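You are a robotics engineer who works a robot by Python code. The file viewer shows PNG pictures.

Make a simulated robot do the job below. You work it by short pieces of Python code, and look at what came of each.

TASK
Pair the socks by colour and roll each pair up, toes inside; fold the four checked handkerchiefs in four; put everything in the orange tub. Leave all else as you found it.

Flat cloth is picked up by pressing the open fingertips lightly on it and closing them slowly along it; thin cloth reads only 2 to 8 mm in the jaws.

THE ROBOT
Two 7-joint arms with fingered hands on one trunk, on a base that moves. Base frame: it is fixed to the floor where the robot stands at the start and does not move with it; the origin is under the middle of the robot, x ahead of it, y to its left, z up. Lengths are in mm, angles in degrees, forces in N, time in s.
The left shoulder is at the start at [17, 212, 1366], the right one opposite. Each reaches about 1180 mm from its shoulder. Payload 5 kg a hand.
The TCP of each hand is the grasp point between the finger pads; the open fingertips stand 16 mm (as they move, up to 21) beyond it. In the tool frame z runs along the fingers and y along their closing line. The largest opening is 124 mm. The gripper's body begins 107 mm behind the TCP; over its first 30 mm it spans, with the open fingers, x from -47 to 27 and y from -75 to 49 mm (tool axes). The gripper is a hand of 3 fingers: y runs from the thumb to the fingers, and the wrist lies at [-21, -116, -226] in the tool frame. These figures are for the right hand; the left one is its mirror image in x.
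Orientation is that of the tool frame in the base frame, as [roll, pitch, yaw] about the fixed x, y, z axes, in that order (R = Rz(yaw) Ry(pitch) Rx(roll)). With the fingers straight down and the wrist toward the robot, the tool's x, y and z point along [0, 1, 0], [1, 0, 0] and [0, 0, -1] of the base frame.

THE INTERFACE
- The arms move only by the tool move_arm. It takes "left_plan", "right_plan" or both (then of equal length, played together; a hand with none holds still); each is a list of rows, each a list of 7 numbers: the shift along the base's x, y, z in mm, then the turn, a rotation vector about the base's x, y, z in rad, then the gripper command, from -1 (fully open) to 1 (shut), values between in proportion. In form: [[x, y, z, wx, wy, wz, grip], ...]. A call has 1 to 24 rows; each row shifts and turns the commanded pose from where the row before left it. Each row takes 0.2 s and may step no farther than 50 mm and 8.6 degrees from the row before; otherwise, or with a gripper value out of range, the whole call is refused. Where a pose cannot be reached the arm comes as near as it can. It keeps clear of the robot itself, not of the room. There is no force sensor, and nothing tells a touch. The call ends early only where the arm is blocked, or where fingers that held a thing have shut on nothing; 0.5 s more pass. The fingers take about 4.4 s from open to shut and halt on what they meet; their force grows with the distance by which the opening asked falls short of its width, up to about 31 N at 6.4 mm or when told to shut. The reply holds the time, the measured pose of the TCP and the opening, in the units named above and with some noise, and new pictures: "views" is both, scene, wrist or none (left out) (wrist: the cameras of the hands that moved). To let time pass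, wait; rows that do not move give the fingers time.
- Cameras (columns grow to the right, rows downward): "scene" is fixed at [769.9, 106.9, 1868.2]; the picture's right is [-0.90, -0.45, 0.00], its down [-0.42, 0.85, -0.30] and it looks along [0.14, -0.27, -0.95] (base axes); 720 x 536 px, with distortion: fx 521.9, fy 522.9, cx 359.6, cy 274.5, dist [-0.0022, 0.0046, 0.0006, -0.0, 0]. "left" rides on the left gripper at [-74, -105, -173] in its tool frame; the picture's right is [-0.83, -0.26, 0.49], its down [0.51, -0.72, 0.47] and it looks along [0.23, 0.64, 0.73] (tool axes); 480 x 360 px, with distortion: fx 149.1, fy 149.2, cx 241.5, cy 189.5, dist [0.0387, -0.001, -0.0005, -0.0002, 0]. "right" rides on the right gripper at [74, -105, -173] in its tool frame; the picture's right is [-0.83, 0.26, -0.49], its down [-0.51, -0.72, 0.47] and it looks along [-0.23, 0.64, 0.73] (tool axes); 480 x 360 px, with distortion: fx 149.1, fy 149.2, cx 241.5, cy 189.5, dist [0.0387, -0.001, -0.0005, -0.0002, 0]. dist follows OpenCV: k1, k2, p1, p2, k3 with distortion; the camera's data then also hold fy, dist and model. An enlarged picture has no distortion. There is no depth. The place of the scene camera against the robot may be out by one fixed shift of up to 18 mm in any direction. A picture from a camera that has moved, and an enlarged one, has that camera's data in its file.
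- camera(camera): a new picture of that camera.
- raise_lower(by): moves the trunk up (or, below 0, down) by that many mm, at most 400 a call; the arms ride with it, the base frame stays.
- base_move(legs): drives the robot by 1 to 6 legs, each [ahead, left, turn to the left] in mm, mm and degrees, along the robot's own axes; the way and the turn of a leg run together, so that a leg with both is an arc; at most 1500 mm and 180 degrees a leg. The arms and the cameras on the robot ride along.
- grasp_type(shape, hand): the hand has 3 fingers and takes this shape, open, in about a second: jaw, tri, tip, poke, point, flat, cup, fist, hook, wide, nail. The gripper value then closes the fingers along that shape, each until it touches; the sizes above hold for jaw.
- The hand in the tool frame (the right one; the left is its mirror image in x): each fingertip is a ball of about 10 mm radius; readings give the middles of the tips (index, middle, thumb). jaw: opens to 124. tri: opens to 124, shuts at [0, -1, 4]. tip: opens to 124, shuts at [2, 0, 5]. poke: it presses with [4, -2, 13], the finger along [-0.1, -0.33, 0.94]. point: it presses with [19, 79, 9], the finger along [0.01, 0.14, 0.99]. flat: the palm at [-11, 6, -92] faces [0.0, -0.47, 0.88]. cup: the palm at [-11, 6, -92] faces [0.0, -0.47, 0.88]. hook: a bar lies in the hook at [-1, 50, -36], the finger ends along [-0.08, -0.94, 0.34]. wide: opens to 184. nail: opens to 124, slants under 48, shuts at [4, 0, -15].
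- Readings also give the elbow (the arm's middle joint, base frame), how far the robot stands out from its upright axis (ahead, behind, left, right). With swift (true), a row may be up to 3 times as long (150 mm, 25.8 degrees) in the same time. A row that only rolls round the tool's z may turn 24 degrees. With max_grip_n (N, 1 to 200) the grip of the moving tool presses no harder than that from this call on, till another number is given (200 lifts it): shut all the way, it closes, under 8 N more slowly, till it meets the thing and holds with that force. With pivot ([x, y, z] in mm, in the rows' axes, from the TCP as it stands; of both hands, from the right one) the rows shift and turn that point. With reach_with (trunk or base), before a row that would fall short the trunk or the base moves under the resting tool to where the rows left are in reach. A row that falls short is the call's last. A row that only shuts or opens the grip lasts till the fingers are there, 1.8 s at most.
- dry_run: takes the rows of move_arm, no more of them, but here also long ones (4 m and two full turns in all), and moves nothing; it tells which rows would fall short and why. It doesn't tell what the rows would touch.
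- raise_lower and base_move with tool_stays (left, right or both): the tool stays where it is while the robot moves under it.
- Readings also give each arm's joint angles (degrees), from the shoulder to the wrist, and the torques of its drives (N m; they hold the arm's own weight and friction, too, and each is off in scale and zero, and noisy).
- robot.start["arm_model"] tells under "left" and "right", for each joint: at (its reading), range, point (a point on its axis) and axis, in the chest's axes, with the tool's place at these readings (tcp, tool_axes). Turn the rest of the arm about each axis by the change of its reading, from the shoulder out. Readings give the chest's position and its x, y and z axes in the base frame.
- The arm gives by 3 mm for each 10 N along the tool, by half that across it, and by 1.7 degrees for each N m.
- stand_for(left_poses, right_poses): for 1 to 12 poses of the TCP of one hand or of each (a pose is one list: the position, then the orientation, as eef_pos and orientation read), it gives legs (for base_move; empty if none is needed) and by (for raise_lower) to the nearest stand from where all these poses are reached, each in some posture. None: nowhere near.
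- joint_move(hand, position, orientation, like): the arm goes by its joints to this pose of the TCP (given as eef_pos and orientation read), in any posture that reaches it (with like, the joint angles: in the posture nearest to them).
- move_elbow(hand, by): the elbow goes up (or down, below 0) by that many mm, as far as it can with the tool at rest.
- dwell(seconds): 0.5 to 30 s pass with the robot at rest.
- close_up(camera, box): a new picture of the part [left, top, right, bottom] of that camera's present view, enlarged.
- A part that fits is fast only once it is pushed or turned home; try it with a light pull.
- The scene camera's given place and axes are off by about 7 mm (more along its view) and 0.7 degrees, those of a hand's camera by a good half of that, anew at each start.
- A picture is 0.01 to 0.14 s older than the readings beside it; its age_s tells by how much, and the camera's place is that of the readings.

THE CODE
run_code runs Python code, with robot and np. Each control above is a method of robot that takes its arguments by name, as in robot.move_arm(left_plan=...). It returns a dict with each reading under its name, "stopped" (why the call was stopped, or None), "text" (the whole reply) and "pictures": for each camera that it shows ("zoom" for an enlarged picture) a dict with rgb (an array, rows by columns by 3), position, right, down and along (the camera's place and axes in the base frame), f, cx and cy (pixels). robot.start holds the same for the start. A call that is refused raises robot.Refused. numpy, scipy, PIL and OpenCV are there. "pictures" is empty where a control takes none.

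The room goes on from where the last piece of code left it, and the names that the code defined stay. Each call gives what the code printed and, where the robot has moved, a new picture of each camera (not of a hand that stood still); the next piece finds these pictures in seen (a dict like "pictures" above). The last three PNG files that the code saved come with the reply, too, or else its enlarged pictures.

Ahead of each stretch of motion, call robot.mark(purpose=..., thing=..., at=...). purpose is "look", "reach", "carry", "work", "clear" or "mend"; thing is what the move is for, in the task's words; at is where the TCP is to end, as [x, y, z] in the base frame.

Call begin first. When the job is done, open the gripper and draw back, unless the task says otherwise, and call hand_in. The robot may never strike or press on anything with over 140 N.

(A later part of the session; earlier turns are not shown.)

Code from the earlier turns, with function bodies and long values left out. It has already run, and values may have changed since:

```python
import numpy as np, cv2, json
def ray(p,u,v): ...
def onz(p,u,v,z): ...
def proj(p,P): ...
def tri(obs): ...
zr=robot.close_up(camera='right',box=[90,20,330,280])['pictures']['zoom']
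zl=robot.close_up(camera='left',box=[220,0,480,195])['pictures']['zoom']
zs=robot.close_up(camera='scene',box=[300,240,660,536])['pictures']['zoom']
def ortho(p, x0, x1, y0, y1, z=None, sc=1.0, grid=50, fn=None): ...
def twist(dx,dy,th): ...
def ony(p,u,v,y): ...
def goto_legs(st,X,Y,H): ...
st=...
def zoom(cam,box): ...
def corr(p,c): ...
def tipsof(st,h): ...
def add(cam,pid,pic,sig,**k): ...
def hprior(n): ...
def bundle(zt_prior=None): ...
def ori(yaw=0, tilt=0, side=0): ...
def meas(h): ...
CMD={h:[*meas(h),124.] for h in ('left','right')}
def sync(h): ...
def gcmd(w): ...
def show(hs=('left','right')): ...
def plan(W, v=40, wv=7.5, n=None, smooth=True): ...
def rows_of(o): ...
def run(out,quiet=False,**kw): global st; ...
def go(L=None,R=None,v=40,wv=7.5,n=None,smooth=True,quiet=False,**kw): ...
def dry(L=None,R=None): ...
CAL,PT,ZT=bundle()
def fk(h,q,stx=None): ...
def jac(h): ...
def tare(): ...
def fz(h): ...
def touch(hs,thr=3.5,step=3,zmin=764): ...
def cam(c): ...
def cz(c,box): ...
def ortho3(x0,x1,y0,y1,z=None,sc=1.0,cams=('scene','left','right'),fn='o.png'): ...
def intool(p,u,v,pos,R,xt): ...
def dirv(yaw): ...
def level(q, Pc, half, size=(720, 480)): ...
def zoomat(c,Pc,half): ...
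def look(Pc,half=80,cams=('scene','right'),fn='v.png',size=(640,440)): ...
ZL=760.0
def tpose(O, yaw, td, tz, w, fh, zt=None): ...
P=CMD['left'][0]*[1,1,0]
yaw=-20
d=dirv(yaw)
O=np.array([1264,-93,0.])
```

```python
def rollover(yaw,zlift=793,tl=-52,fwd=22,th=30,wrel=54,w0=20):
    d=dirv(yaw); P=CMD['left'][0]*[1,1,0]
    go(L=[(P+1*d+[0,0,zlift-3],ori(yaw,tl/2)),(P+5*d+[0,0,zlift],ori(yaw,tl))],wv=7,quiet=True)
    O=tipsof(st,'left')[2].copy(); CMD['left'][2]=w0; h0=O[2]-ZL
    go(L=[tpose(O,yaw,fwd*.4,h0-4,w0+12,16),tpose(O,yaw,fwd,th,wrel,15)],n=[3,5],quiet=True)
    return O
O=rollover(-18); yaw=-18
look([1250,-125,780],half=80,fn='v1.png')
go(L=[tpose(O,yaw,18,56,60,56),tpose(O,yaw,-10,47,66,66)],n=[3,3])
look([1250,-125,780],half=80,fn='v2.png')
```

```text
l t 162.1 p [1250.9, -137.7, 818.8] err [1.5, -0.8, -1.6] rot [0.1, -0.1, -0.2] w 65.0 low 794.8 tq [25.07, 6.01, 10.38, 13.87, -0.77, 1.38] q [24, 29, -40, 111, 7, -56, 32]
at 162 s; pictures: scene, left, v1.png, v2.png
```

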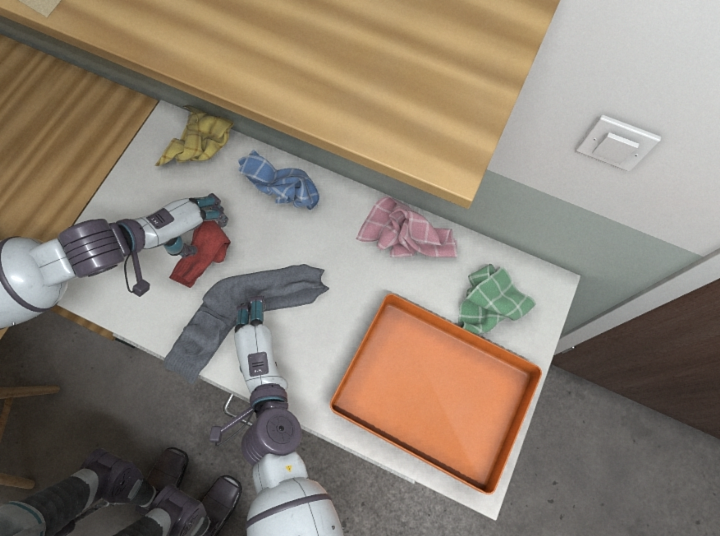

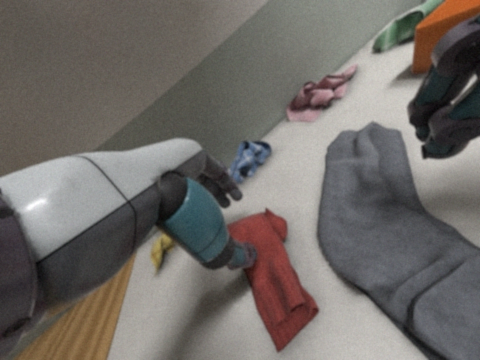

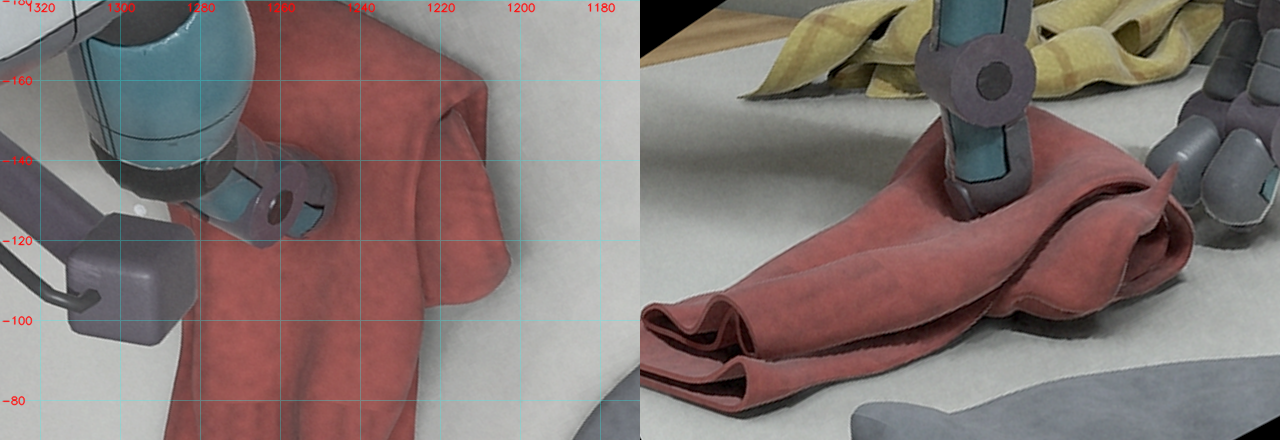

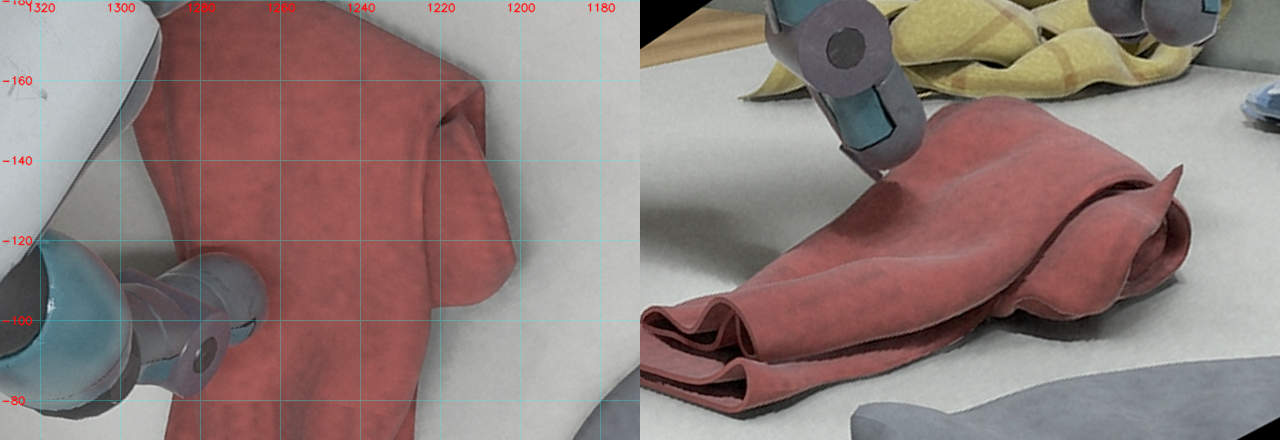

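```python
ortho3(1170,1350,-220,-20,z=778,sc=2.6,cams=('scene','left'))
C=np.array([1250,-143,0.]); d=dirv(-18)
r_=dry(L=[(C+[0,0,830],ori(-108,0,10),104),(C+[0,0,783],ori(-108,0,22)),(C+[0,0,810],ori(-108,0,-25)),(C+[0,0,838],ori(-108,0,-72)),(C-25*d+[0,0,805],ori(-108,0,-60)),(C+[0,0,790],ori(-108,0,-20)),(C+[0,0,785],ori(-108,0,25)),(C+[0,0,785],ori(-108,0,55))])
```

```text
left hand would fall short: row 8 (row 8: the arm is stretched; short by 1.0 mm and 10.0 degrees; the last pose is in reach with the trunk moved by -150.0 mm; with reach_with the robot looks for a place from which the rows are in reach)
left fingertips at the last pose, as now bent (base frame): [[1214.0, -122.0, 787.0], [1209.0, -135.0, 767.0], [1294.0, -154.0, 781.0]]
at 162 s; pictures: scene, o.png
```

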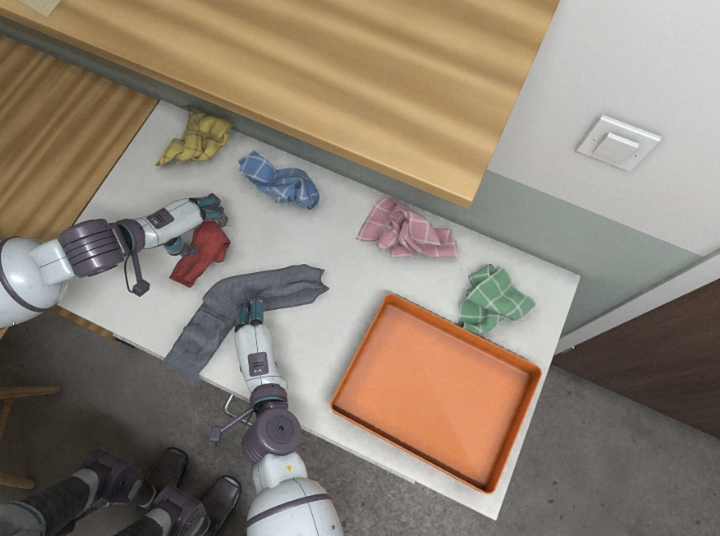

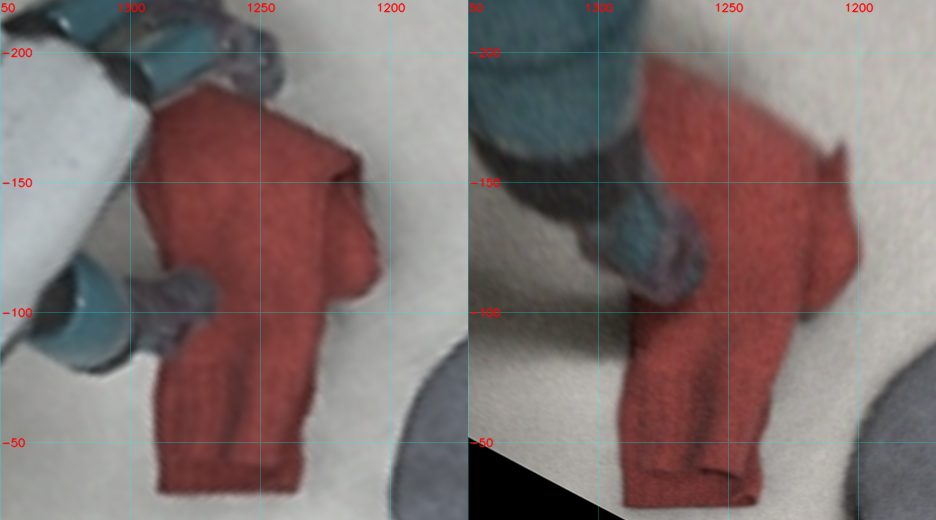

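```python
C=np.array([1252,-141,0.]); d=dirv(-11); Y=-101
go(L=[(C+[0,0,822],ori(Y+10,0,12),100),(C+[0,0,782.5],ori(Y,0,18),104)],n=[9,4],quiet=True)
look([1250,-135,780],half=90,fn='v1.png')
go(L=[(None,None,58)],n=[8])
look([1250,-135,780],half=90,fn='v2.png')
```

```text
l t 170.1 p [1253.7, -140.7, 781.4] err [1.7, 0.3, -1.1] rot [-0.1, -0.1, 0.2] w 57.8 low 762.7 tq [40.82, 4.21, 13.23, 8.48, 1.09, -0.22] q [58, 24, -62, 66, 94, -82, -66]
at 170 s; pictures: scene, left, v1.png, v2.png
```

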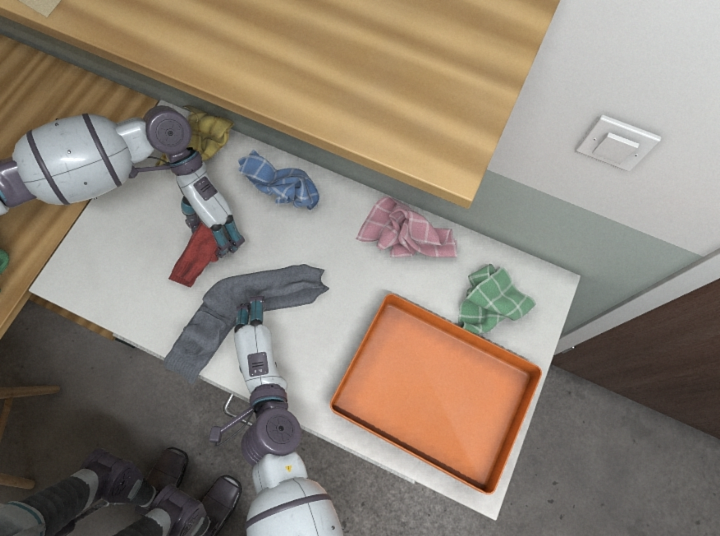

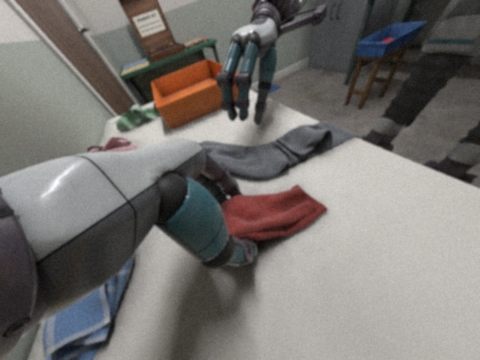

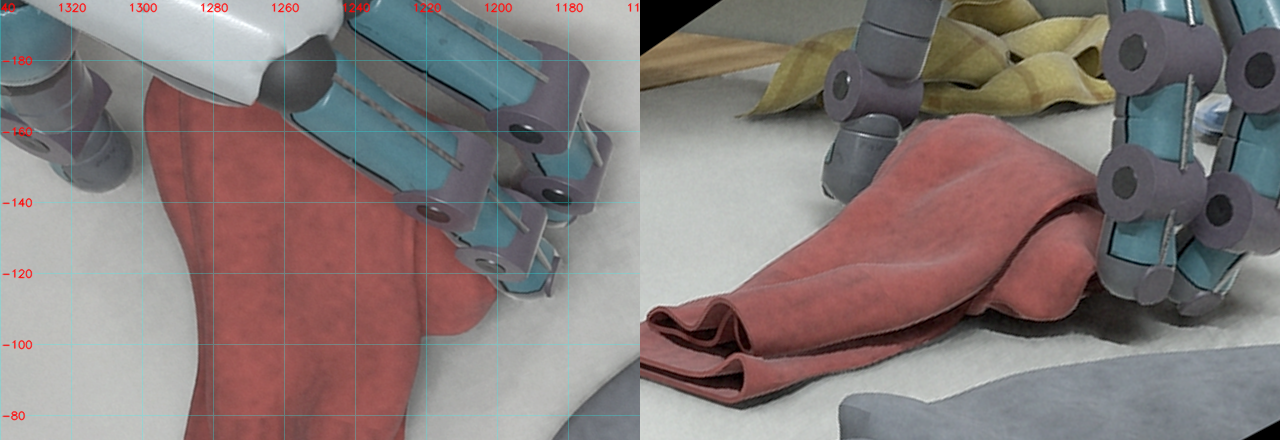

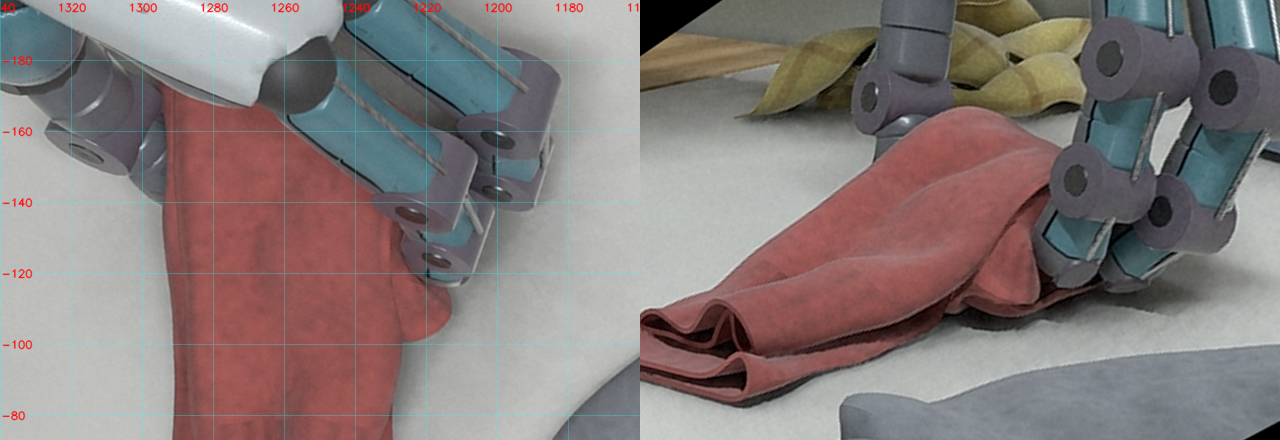

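```python
go(L=[(None,None,46)],n=[2],quiet=True)
go(L=[(C+[0,0,815],ori(Y,0,8)),(C+[0,0,850],ori(Y,0,-25)),(C+[0,0,872],ori(Y,0,-70))],v=14,wv=7)
look(C+[0,0,825],half=110,fn='v1.png')
```

```text
l t 174.9 p [1254.0, -141.6, 870.5] err [2.0, -0.6, -1.5] rot [0.1, 0.2, 0.1] w 35.3 low 851.5 tq [22.54, 12.25, 13.3, 10.18, -0.37, 1.81] q [28, 45, -52, 110, 39, -11, -75]
at 175 s; pictures: scene, left, v1.png
```

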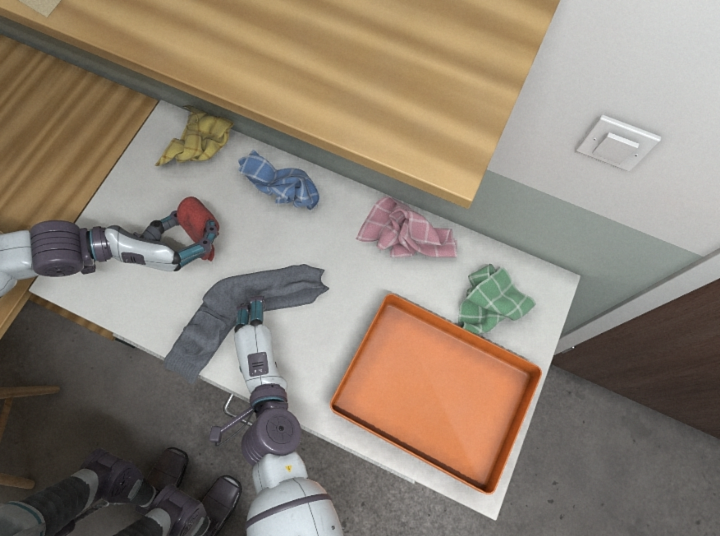

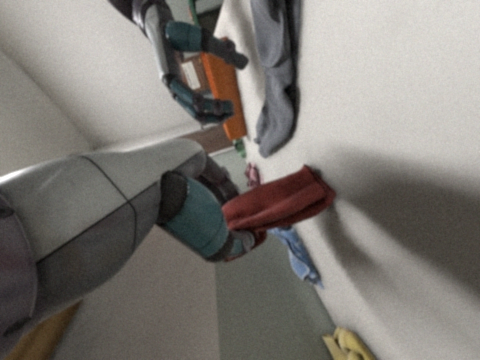

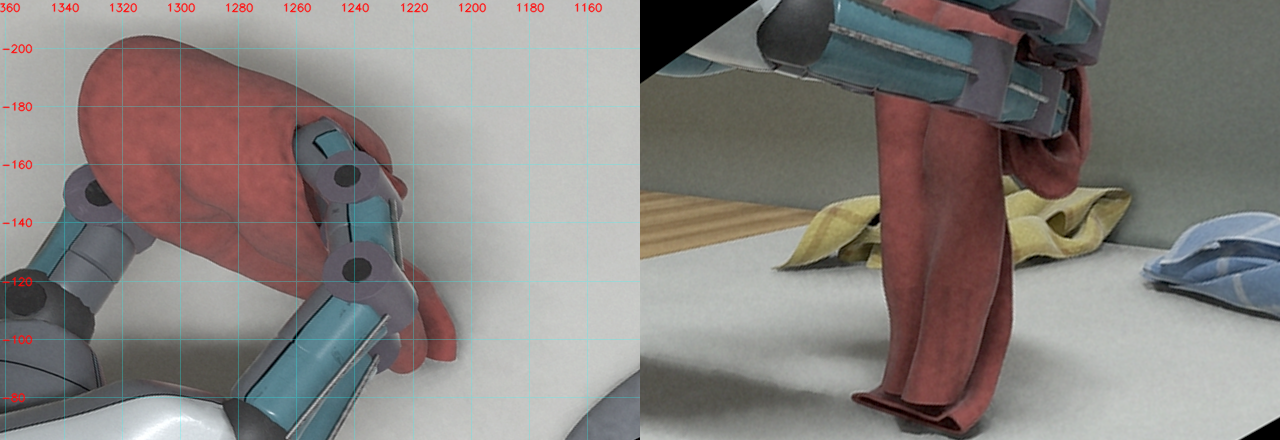

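```python
go(L=[(C+[0,0,886],ori(Y,0,-76)),(C-18*d+[0,0,872],),(C-50*d+[0,0,845],ori(Y,0,-72)),(C-85*d+[0,0,812],ori(Y,0,-58))],v=11,wv=6)
look(C-55*d+[0,0,790],half=100,fn='v1.png')
```

```text
l t 178.4 p [1269.9, -57.6, 810.2] err [1.7, -0.0, -1.8] rot [-0.1, -0.1, 0.2] w 35.3 low 790.9 tq [18.65, 15.47, 12.85, 11.82, -0.21, 1.75] q [20, 48, -50, 115, 40, -18, -73]
at 178 s; pictures: scene, left, v1.png
```

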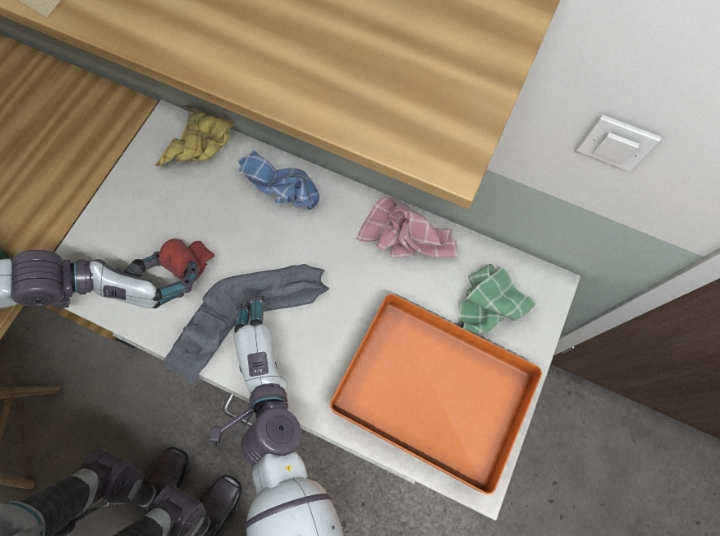

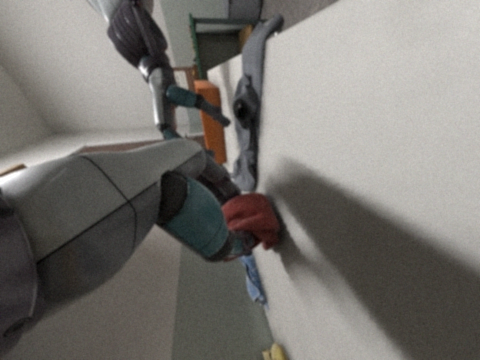

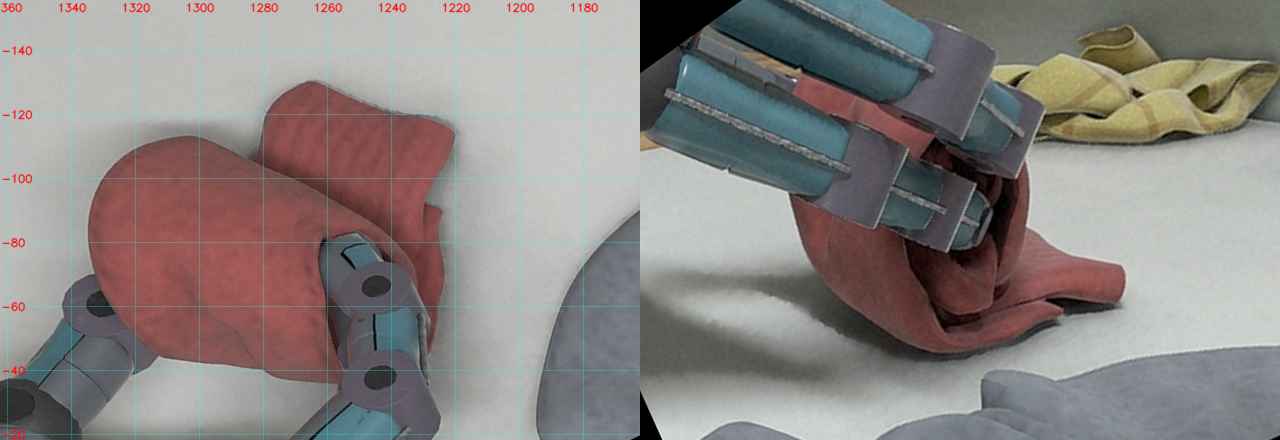

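```python
go(L=[(C-68*d+[0,0,797],ori(Y,0,-20)),(C-45*d+[0,0,785],ori(Y,0,34))],v=11,wv=7)
look(C-45*d+[0,0,780],half=90,fn='v1.png')
CMD['left'][2]=38
go(L=[(None,None,96)],n=[10],quiet=True)
go(L=[(C-43*d+[0,0,835],ori(Y+8,0,15),100)],v=18)
look(C-45*d+[0,0,780],half=90,fn='v2.png')
```

```text
l t 181.6 p [1261.6, -97.0, 784.3] err [1.0, -0.2, -0.7] rot [-0.0, -0.0, 0.1] w 35.5 low 761.0 tq [38.89, 3.41, 12.87, 7.07, 0.65, -0.4] q [58, 21, -62, 60, 98, -93, -61]
l t 187.3 p [1261.5, -98.7, 834.3] err [1.3, 0.1, -0.7] rot [-0.3, -0.1, 0.1] w 99.2 low 815.2 tq [35.75, 6.87, 16.32, 7.38, 1.21, 0.15] q [54, 33, -58, 86, 90, -76, -51]
at 187 s; pictures: scene, left, v1.png, v2.png
```

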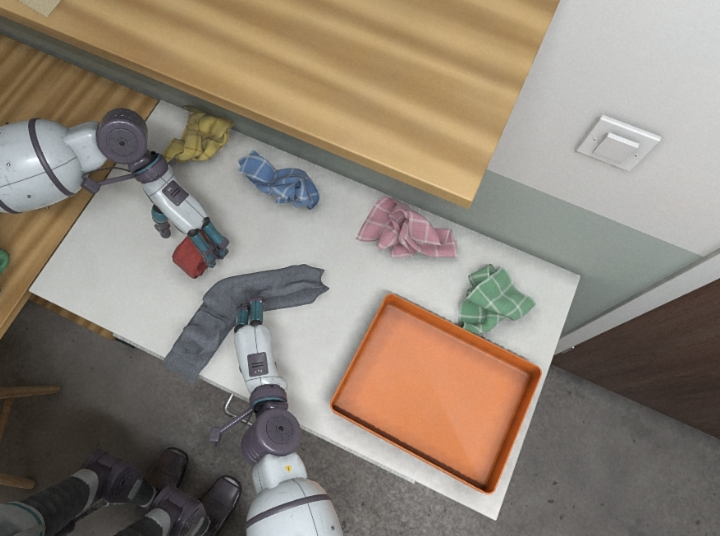

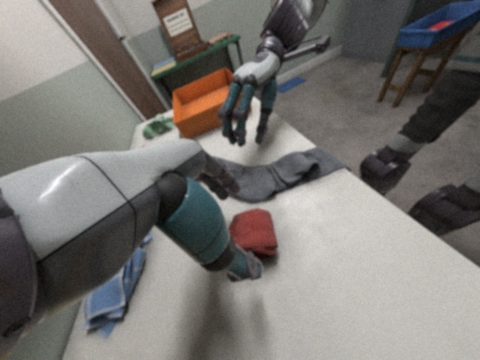

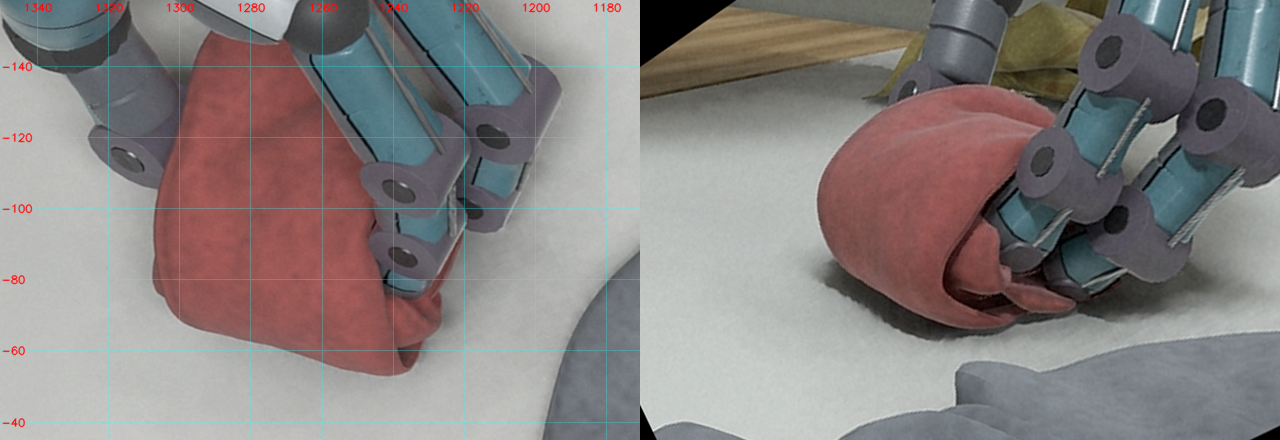

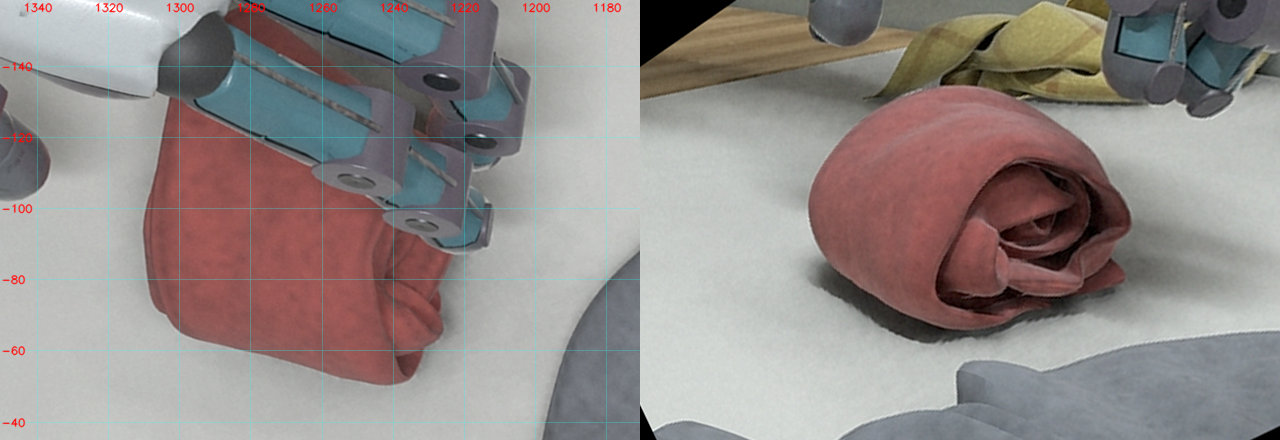

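```python
robot.mark(purpose='reach',thing='red socks',at=[1264,-100,780])
go(L=[([1380,-90,870],ori(-70,0,0),80),([1450,-110,875],ori(-55),70)],R=[([1140,-50,850],ori(12,18),85),([1262,-98,840],ori(-16,0),104)],v=28)
ortho3(1180,1350,-190,-10,z=780,sc=2.5)
```

```text
l t 190.4 p [1452.6, -110.0, 873.4] err [2.6, 0.0, -1.6] rot [0.3, 0.1, -0.0] w 69.8 low 857.5 tq [27.49, 18.71, 16.58, 7.15, 0.18, 0.85] q [41, 58, -47, 106, 74, -52, -23]
r t 190.4 p [1261.7, -97.7, 838.9] err [-0.3, 0.3, -1.1] rot [-0.1, -0.1, -0.1] w 104.6 low 823.9 tq [24.58, -5.11, 7.06, 14.63, -0.75, 0.93] q [30, 8, -47, 106, -14, -96, 60]
at 190 s; pictures: scene, right, left, o.png
```

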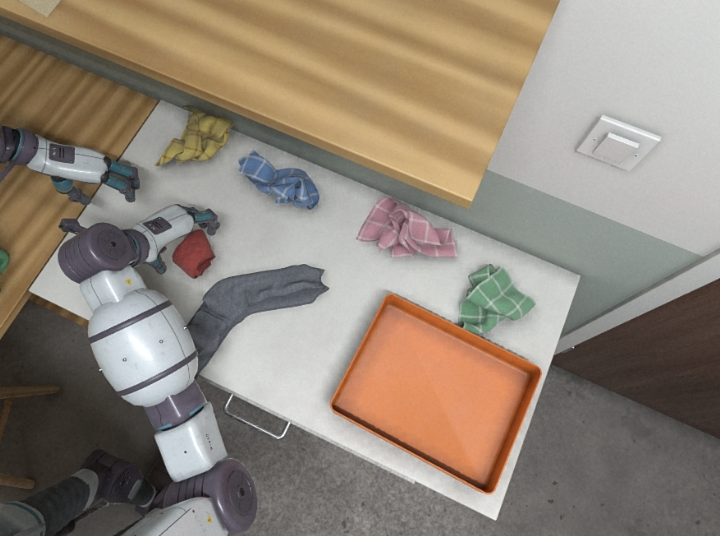

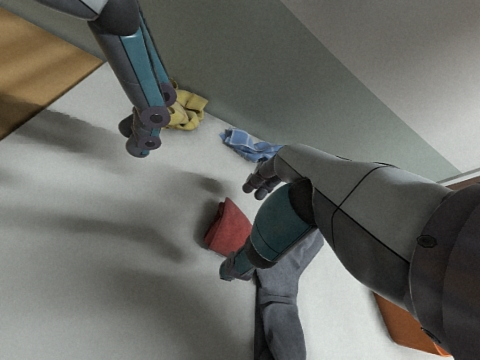

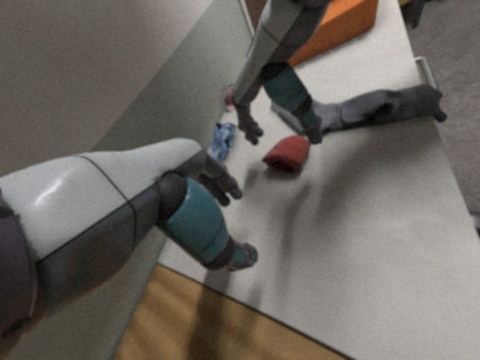

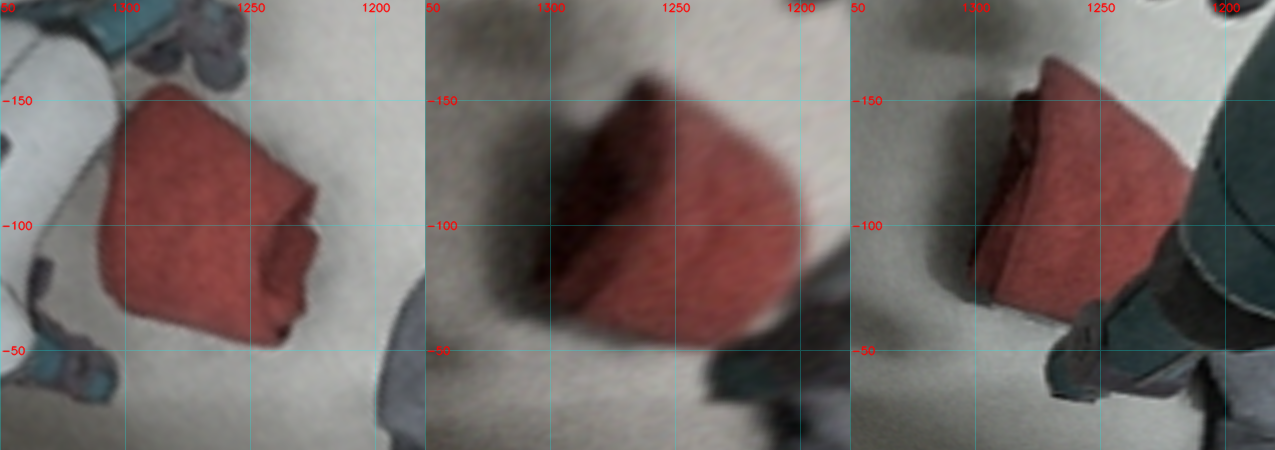

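```python
ZR=762.0
zsc=corr(zs,CAL['scene'])
print('rim',[onz(zsc,u,v,826).round().tolist() for u,v in [(84,304),(191,96),(476,236),(383,467)]],'floor',[onz(zsc,u,v,765).round().tolist() for u,v in [(192,117),(455,248),(370,450)]])
print('rim tri',tri([(zsc,87,303),(corr(zl,CAL['left']),198,278),(corr(zr,CAL['right']),133,34)]),tri([(zsc,192,99),(corr(zl,CAL['left']),468,126),(corr(zr,CAL['right']),242,119)]))
go(R=[([1261,-96,779],ori(-21,0),100)],v=14,quiet=True)
robot.mark(purpose='carry',thing='red socks',at=[575,-105,785])
go(R=[(None,None,34)],n=[11],quiet=True)
go(R=[([1255,-95,835],)],v=14)
look([1255,-95,835],half=80,cams=('left','right'),fn='v1.png')
```

```text
rim [[852.0, 62.0, 826.0], [846.0, -192.0, 826.0], [507.0, -184.0, 826.0], [513.0, 73.0, 826.0]] floor [[839.0, -187.0, 765.0], [507.0, -178.0, 765.0], [516.0, 61.0, 765.0]]
rim tri (array([848.9,  60.4, 834.5]), [np.float64(0.7), np.float64(0.9), np.float64(0.6)]) (array([ 843.4, -189. ,  829. ]), [np.float64(0.4), np.float64(1.6), np.float64(1.6)])
r t 198.3 p [1255.2, -95.4, 833.6] err [0.2, -0.4, -1.4] rot [0.1, -0.0, -0.2] w 22.1 low 818.3 tq [24.5, -6.15, 6.98, 14.92, -0.79, 0.69] q [29, 7, -46, 105, -16, -98, 63]
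at 199 s; pictures: scene, right, v1.png
```

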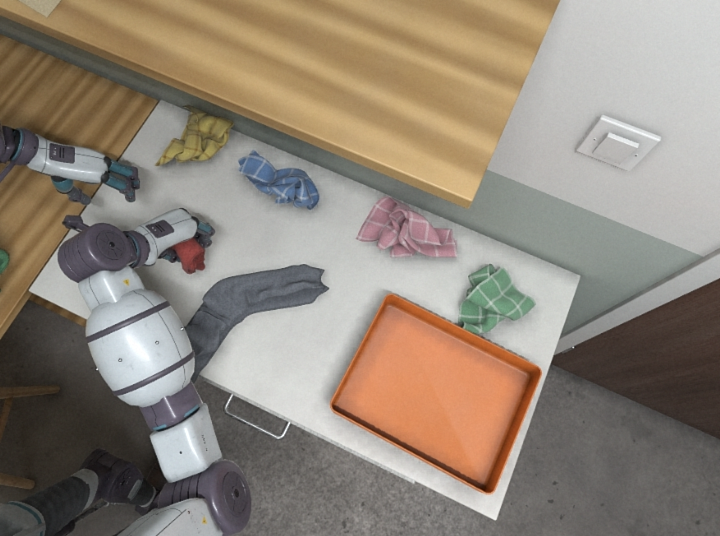

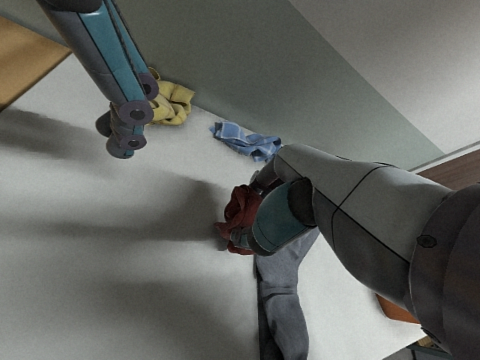

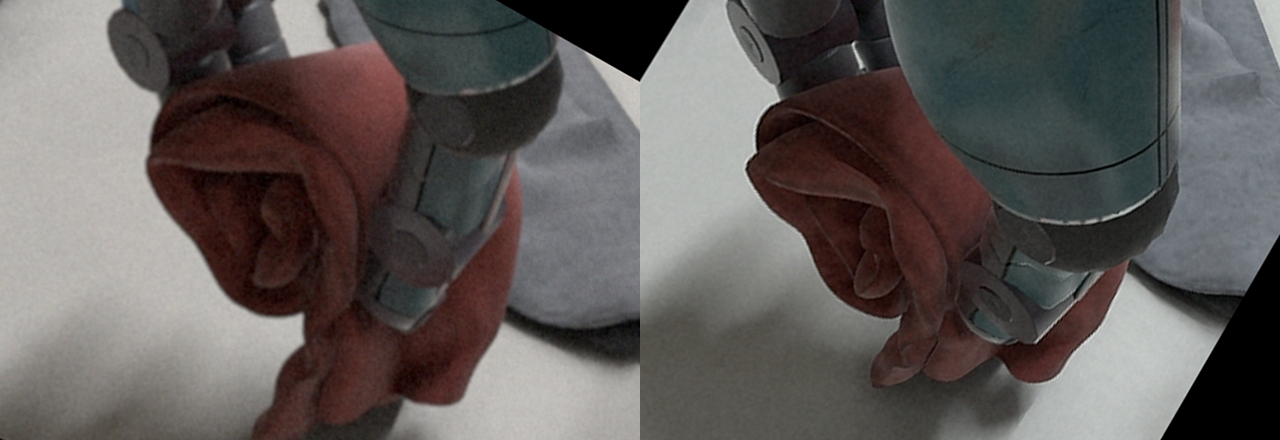

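```python
go(R=[([1150,-95,885],ori(-18,5)),([800,-110,905],ori(-12,18)),([590,-135,880],ori(-8,35)),([578,-132,835],ori(-8,38))],L=[([1440,-110,875],),([1300,-120,870],ori(-55)),([1130,-125,845],ori(-55)),([1085,-125,830],ori(-55),62)],v=[35,40,35,14])
look([578,-125,800],half=90,cams=('scene','right','left'),fn='v1.png',size=(480,400))
```

```text
l t 204.5 p [1087.3, -125.8, 828.0] err [2.3, -0.8, -2.0] rot [0.4, 0.0, 0.1] w 62.1 low 812.9 tq [33.58, -1.55, 14.56, 11.28, -0.06, 1.24] q [48, 22, -60, 97, 41, -62, 4]
r t 204.5 p [578.2, -131.8, 834.4] err [0.2, 0.2, -0.6] rot [-0.3, 0.0, -0.2] w 22.0 low 808.5 tq [10.09, 30.7, 15.1, 11.61, 0.27, 1.05] q [-7, 47, 6, 93, -9, -7, 58]
at 205 s; pictures: scene, right, left, v1.png
```

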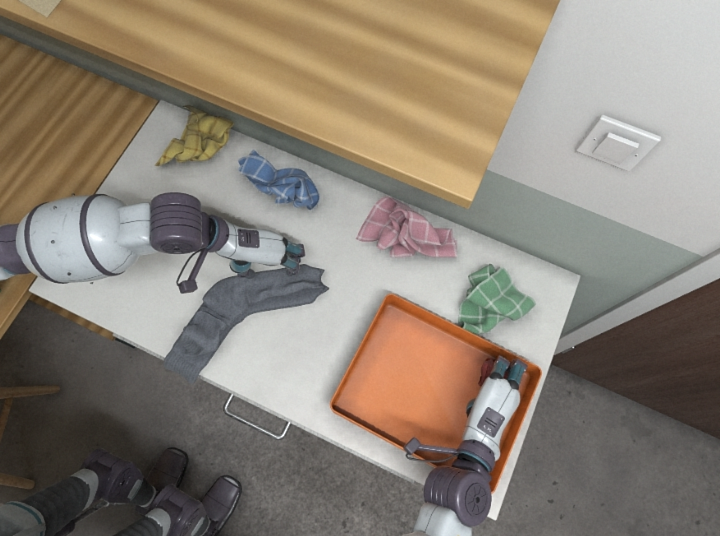

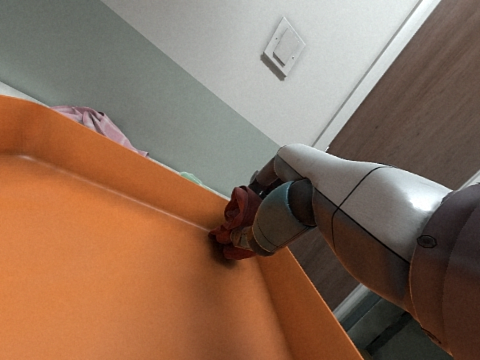

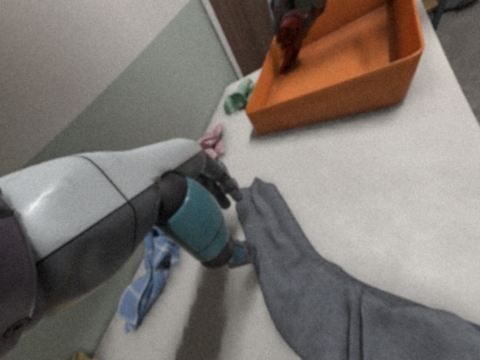

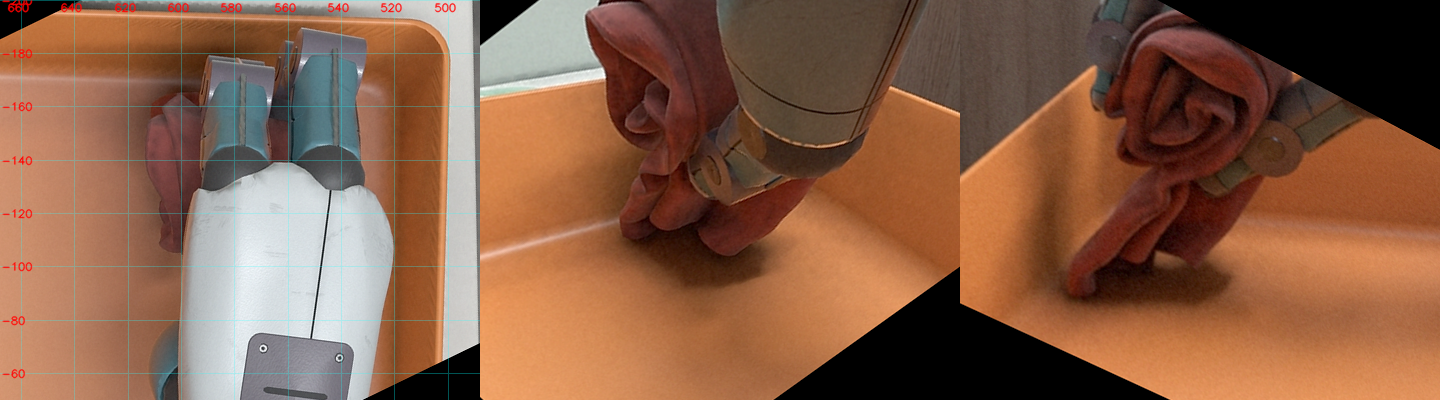

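```python
go(R=[([580,-108,818],),([583,-80,797],ori(-8,30)),([581,-98,784],ori(-8,-8))],v=10,wv=6)
look([578,-100,790],half=90,cams=('scene','right','left'),fn='v1.png',size=(480,400))
robot.mark(purpose='clear',thing='red socks',at=[700,-20,900])
CMD['right'][2]=24
go(R=[([582,-94,786],ori(-8,-3),72)],n=[9],quiet=True)
go(R=[([585,-92,850],ori(-6,5),80)],v=18)
look([578,-100,790],half=90,cams=('scene','right','left'),fn='v2.png',size=(480,400))
```

```text
r t 207.7 p [580.2, -97.4, 788.4] err [-0.8, 0.6, 4.4] rot [-0.1, 0.1, 0.1] w 21.4 low 773.2 tq [14.57, 30.41, 11.93, 3.14, 0.13, 0.37] q [25, 71, -38, 87, 59, -41, 25]
r t 211.7 p [585.4, -92.8, 849.1] err [0.4, -0.8, -0.9] rot [-0.1, -0.1, 0.2] w 80.3 low 831.2 tq [17.04, 37.18, 17.34, 2.41, -0.01, 1.17] q [12, 81, -31, 98, 44, -26, 44]
at 212 s; pictures: scene, right, v1.png, v2.png
```

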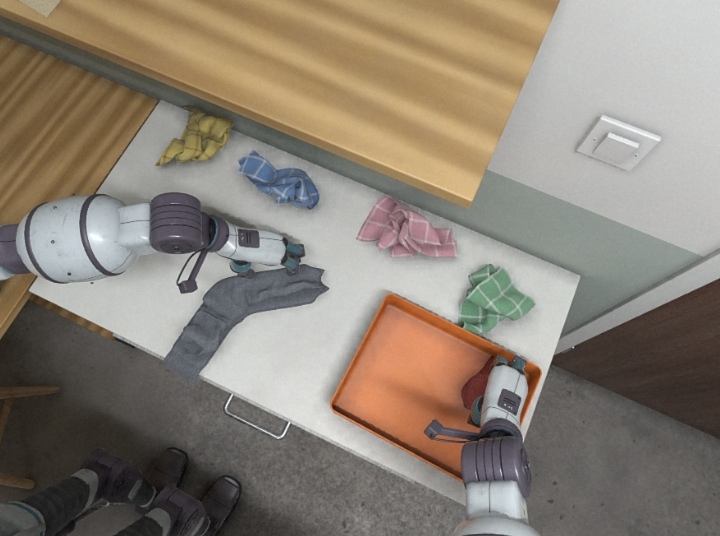

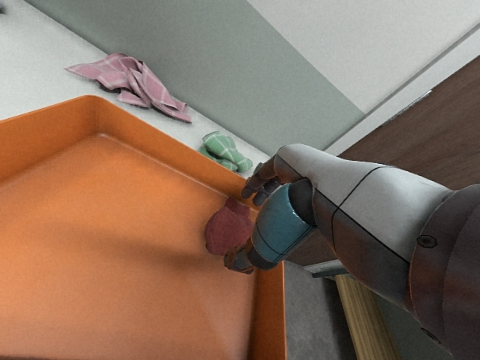

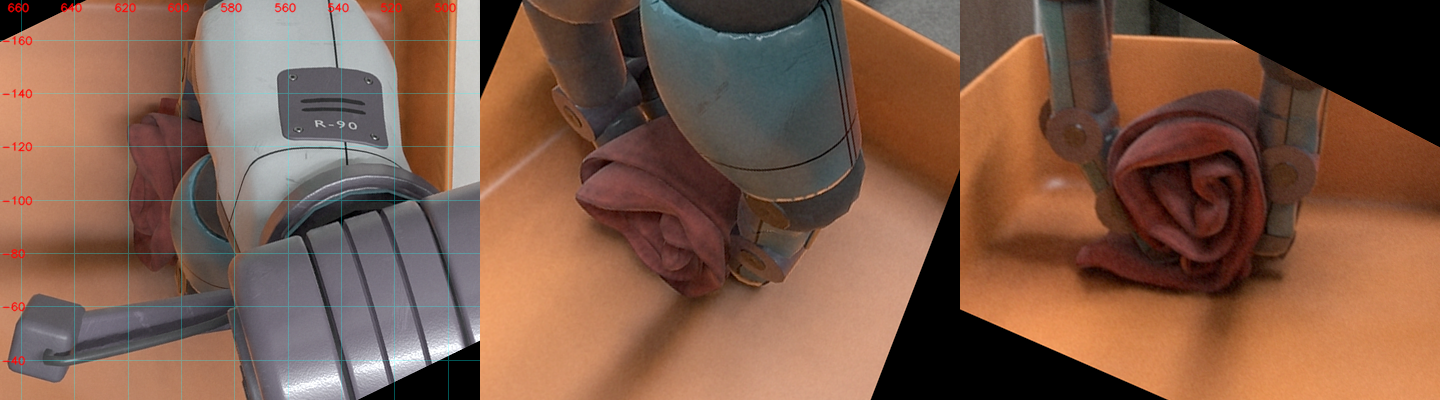

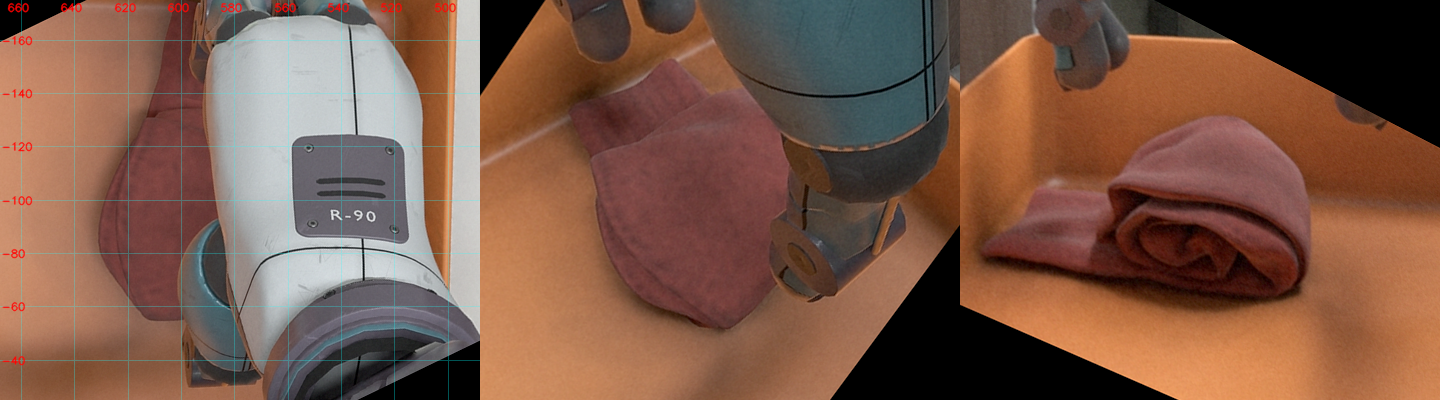

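```python
ortho3(490,680,-210,-20,z=785,sc=2.3,cams=('scene','right'))
r_=dry(R=[([592,-92,860],ori(40,0,15),90),([592,-92,850],ori(84,0,40),90),([592,-92,790],ori(84,0,45)),([592,-85,812],ori(84,0,0)),([592,-100,792],ori(84,0,-38))])
```

```text
right hand would fall short: row 6 (row 6: the arm is stretched; short by 9.0 mm and 12.0 degrees; the last pose is in reach with the trunk moved by -200.0 mm; with reach_with the robot looks for a place from which the rows are in reach)
right fingertips at the last pose, as now bent (base frame): [[642.0, -95.0, 793.0], [640.0, -115.0, 777.0], [542.0, -92.0, 788.0]]
at 212 s; pictures: scene, o.png
```

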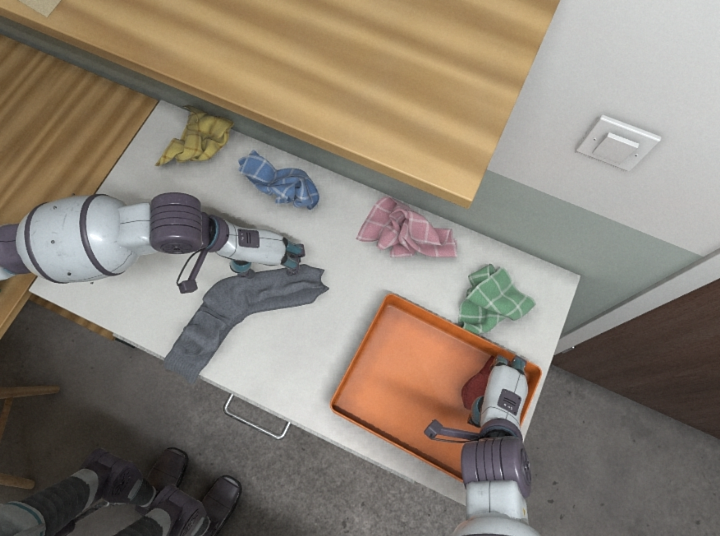

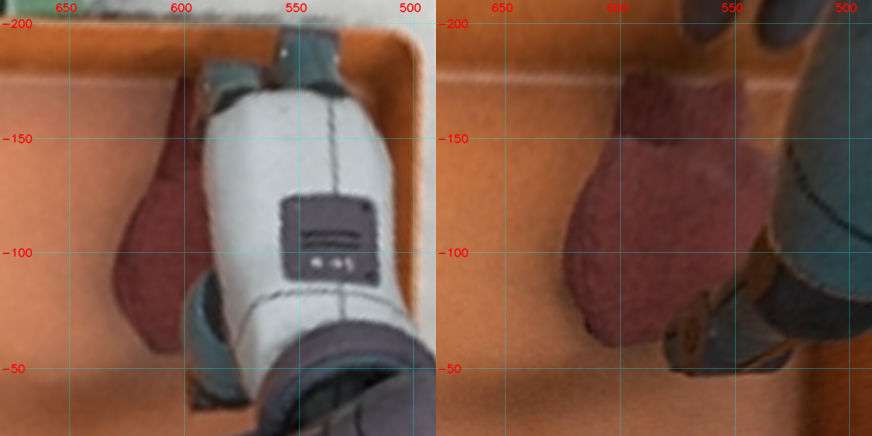

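```python
robot.mark(purpose='mend',thing='red socks',at=[592,-95,792])
go(R=[([594,-85,862],ori(45,0,20),88),([596,-80,842],ori(86,0,42),88)],v=25)
look([585,-100,790],half=100,cams=('scene','right','left'),fn='v1.png',size=(480,420))
```

```text
r t 215.3 p [595.8, -79.5, 840.3] err [-0.2, 0.5, -1.7] rot [0.2, -0.2, 0.2] w 89.1 low 821.1 tq [15.08, 39.23, 17.31, 4.18, 1.23, -0.1] q [0, 75, -16, 86, 139, -39, -144]
at 215 s; pictures: scene, right, v1.png
```

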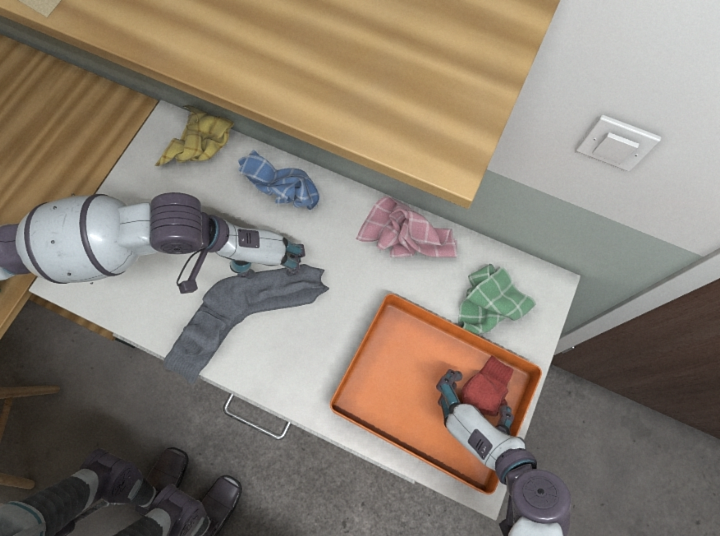

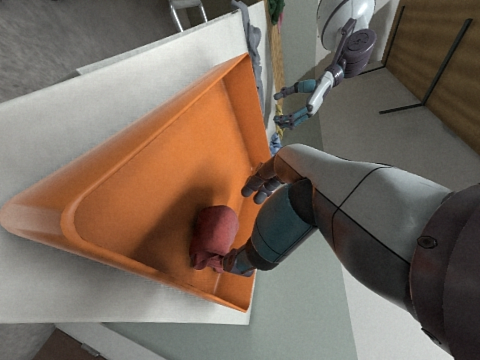

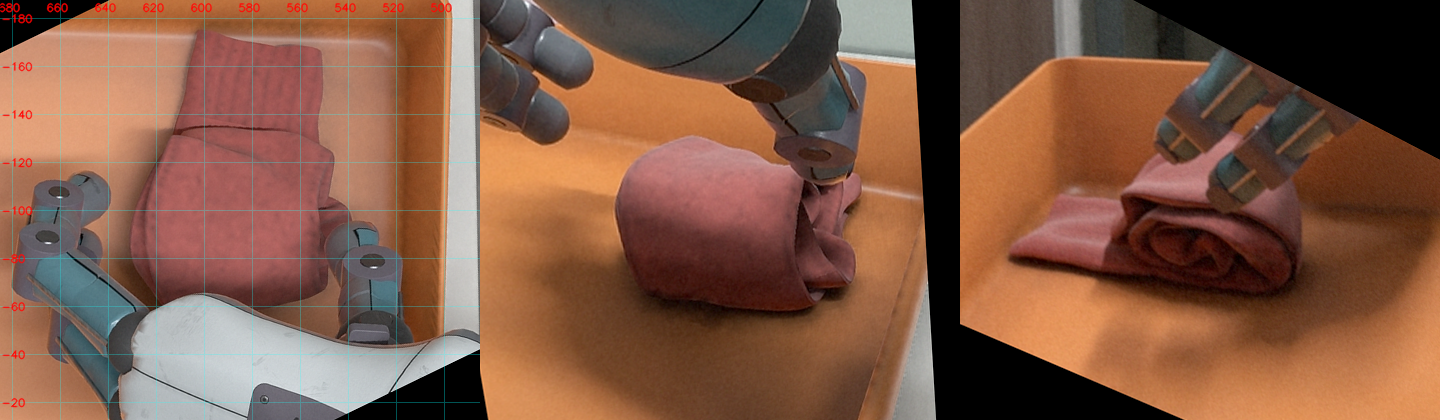

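```python
go(R=[([591,-95,793],ori(86,0,46),88)],v=12,quiet=True)
go(R=[(None,None,48)],n=[7],quiet=True)
look([585,-100,790],half=100,cams=('scene','right','left'),fn='v1.png',size=(480,420))
go(R=[([591,-98,803],ori(86,0,15)),([591,-112,794],ori(86,0,-24))],wv=7,reach_with='trunk')
look([585,-110,790],half=100,cams=('scene','right','left'),fn='v2.png',size=(480,420))
```

```text
r t 223.0 p [590.7, -109.0, 794.5] err [-0.3, 3.0, 0.5] rot [-2.4, -0.1, -0.1] w 36.9 low 774.3 tq [38.81, 15.81, 4.44, 4.29, 0.76, -1.19] q [68, 38, -49, 9, 90, -104, -113]
at 223 s; pictures: scene, right, v1.png, v2.png
```

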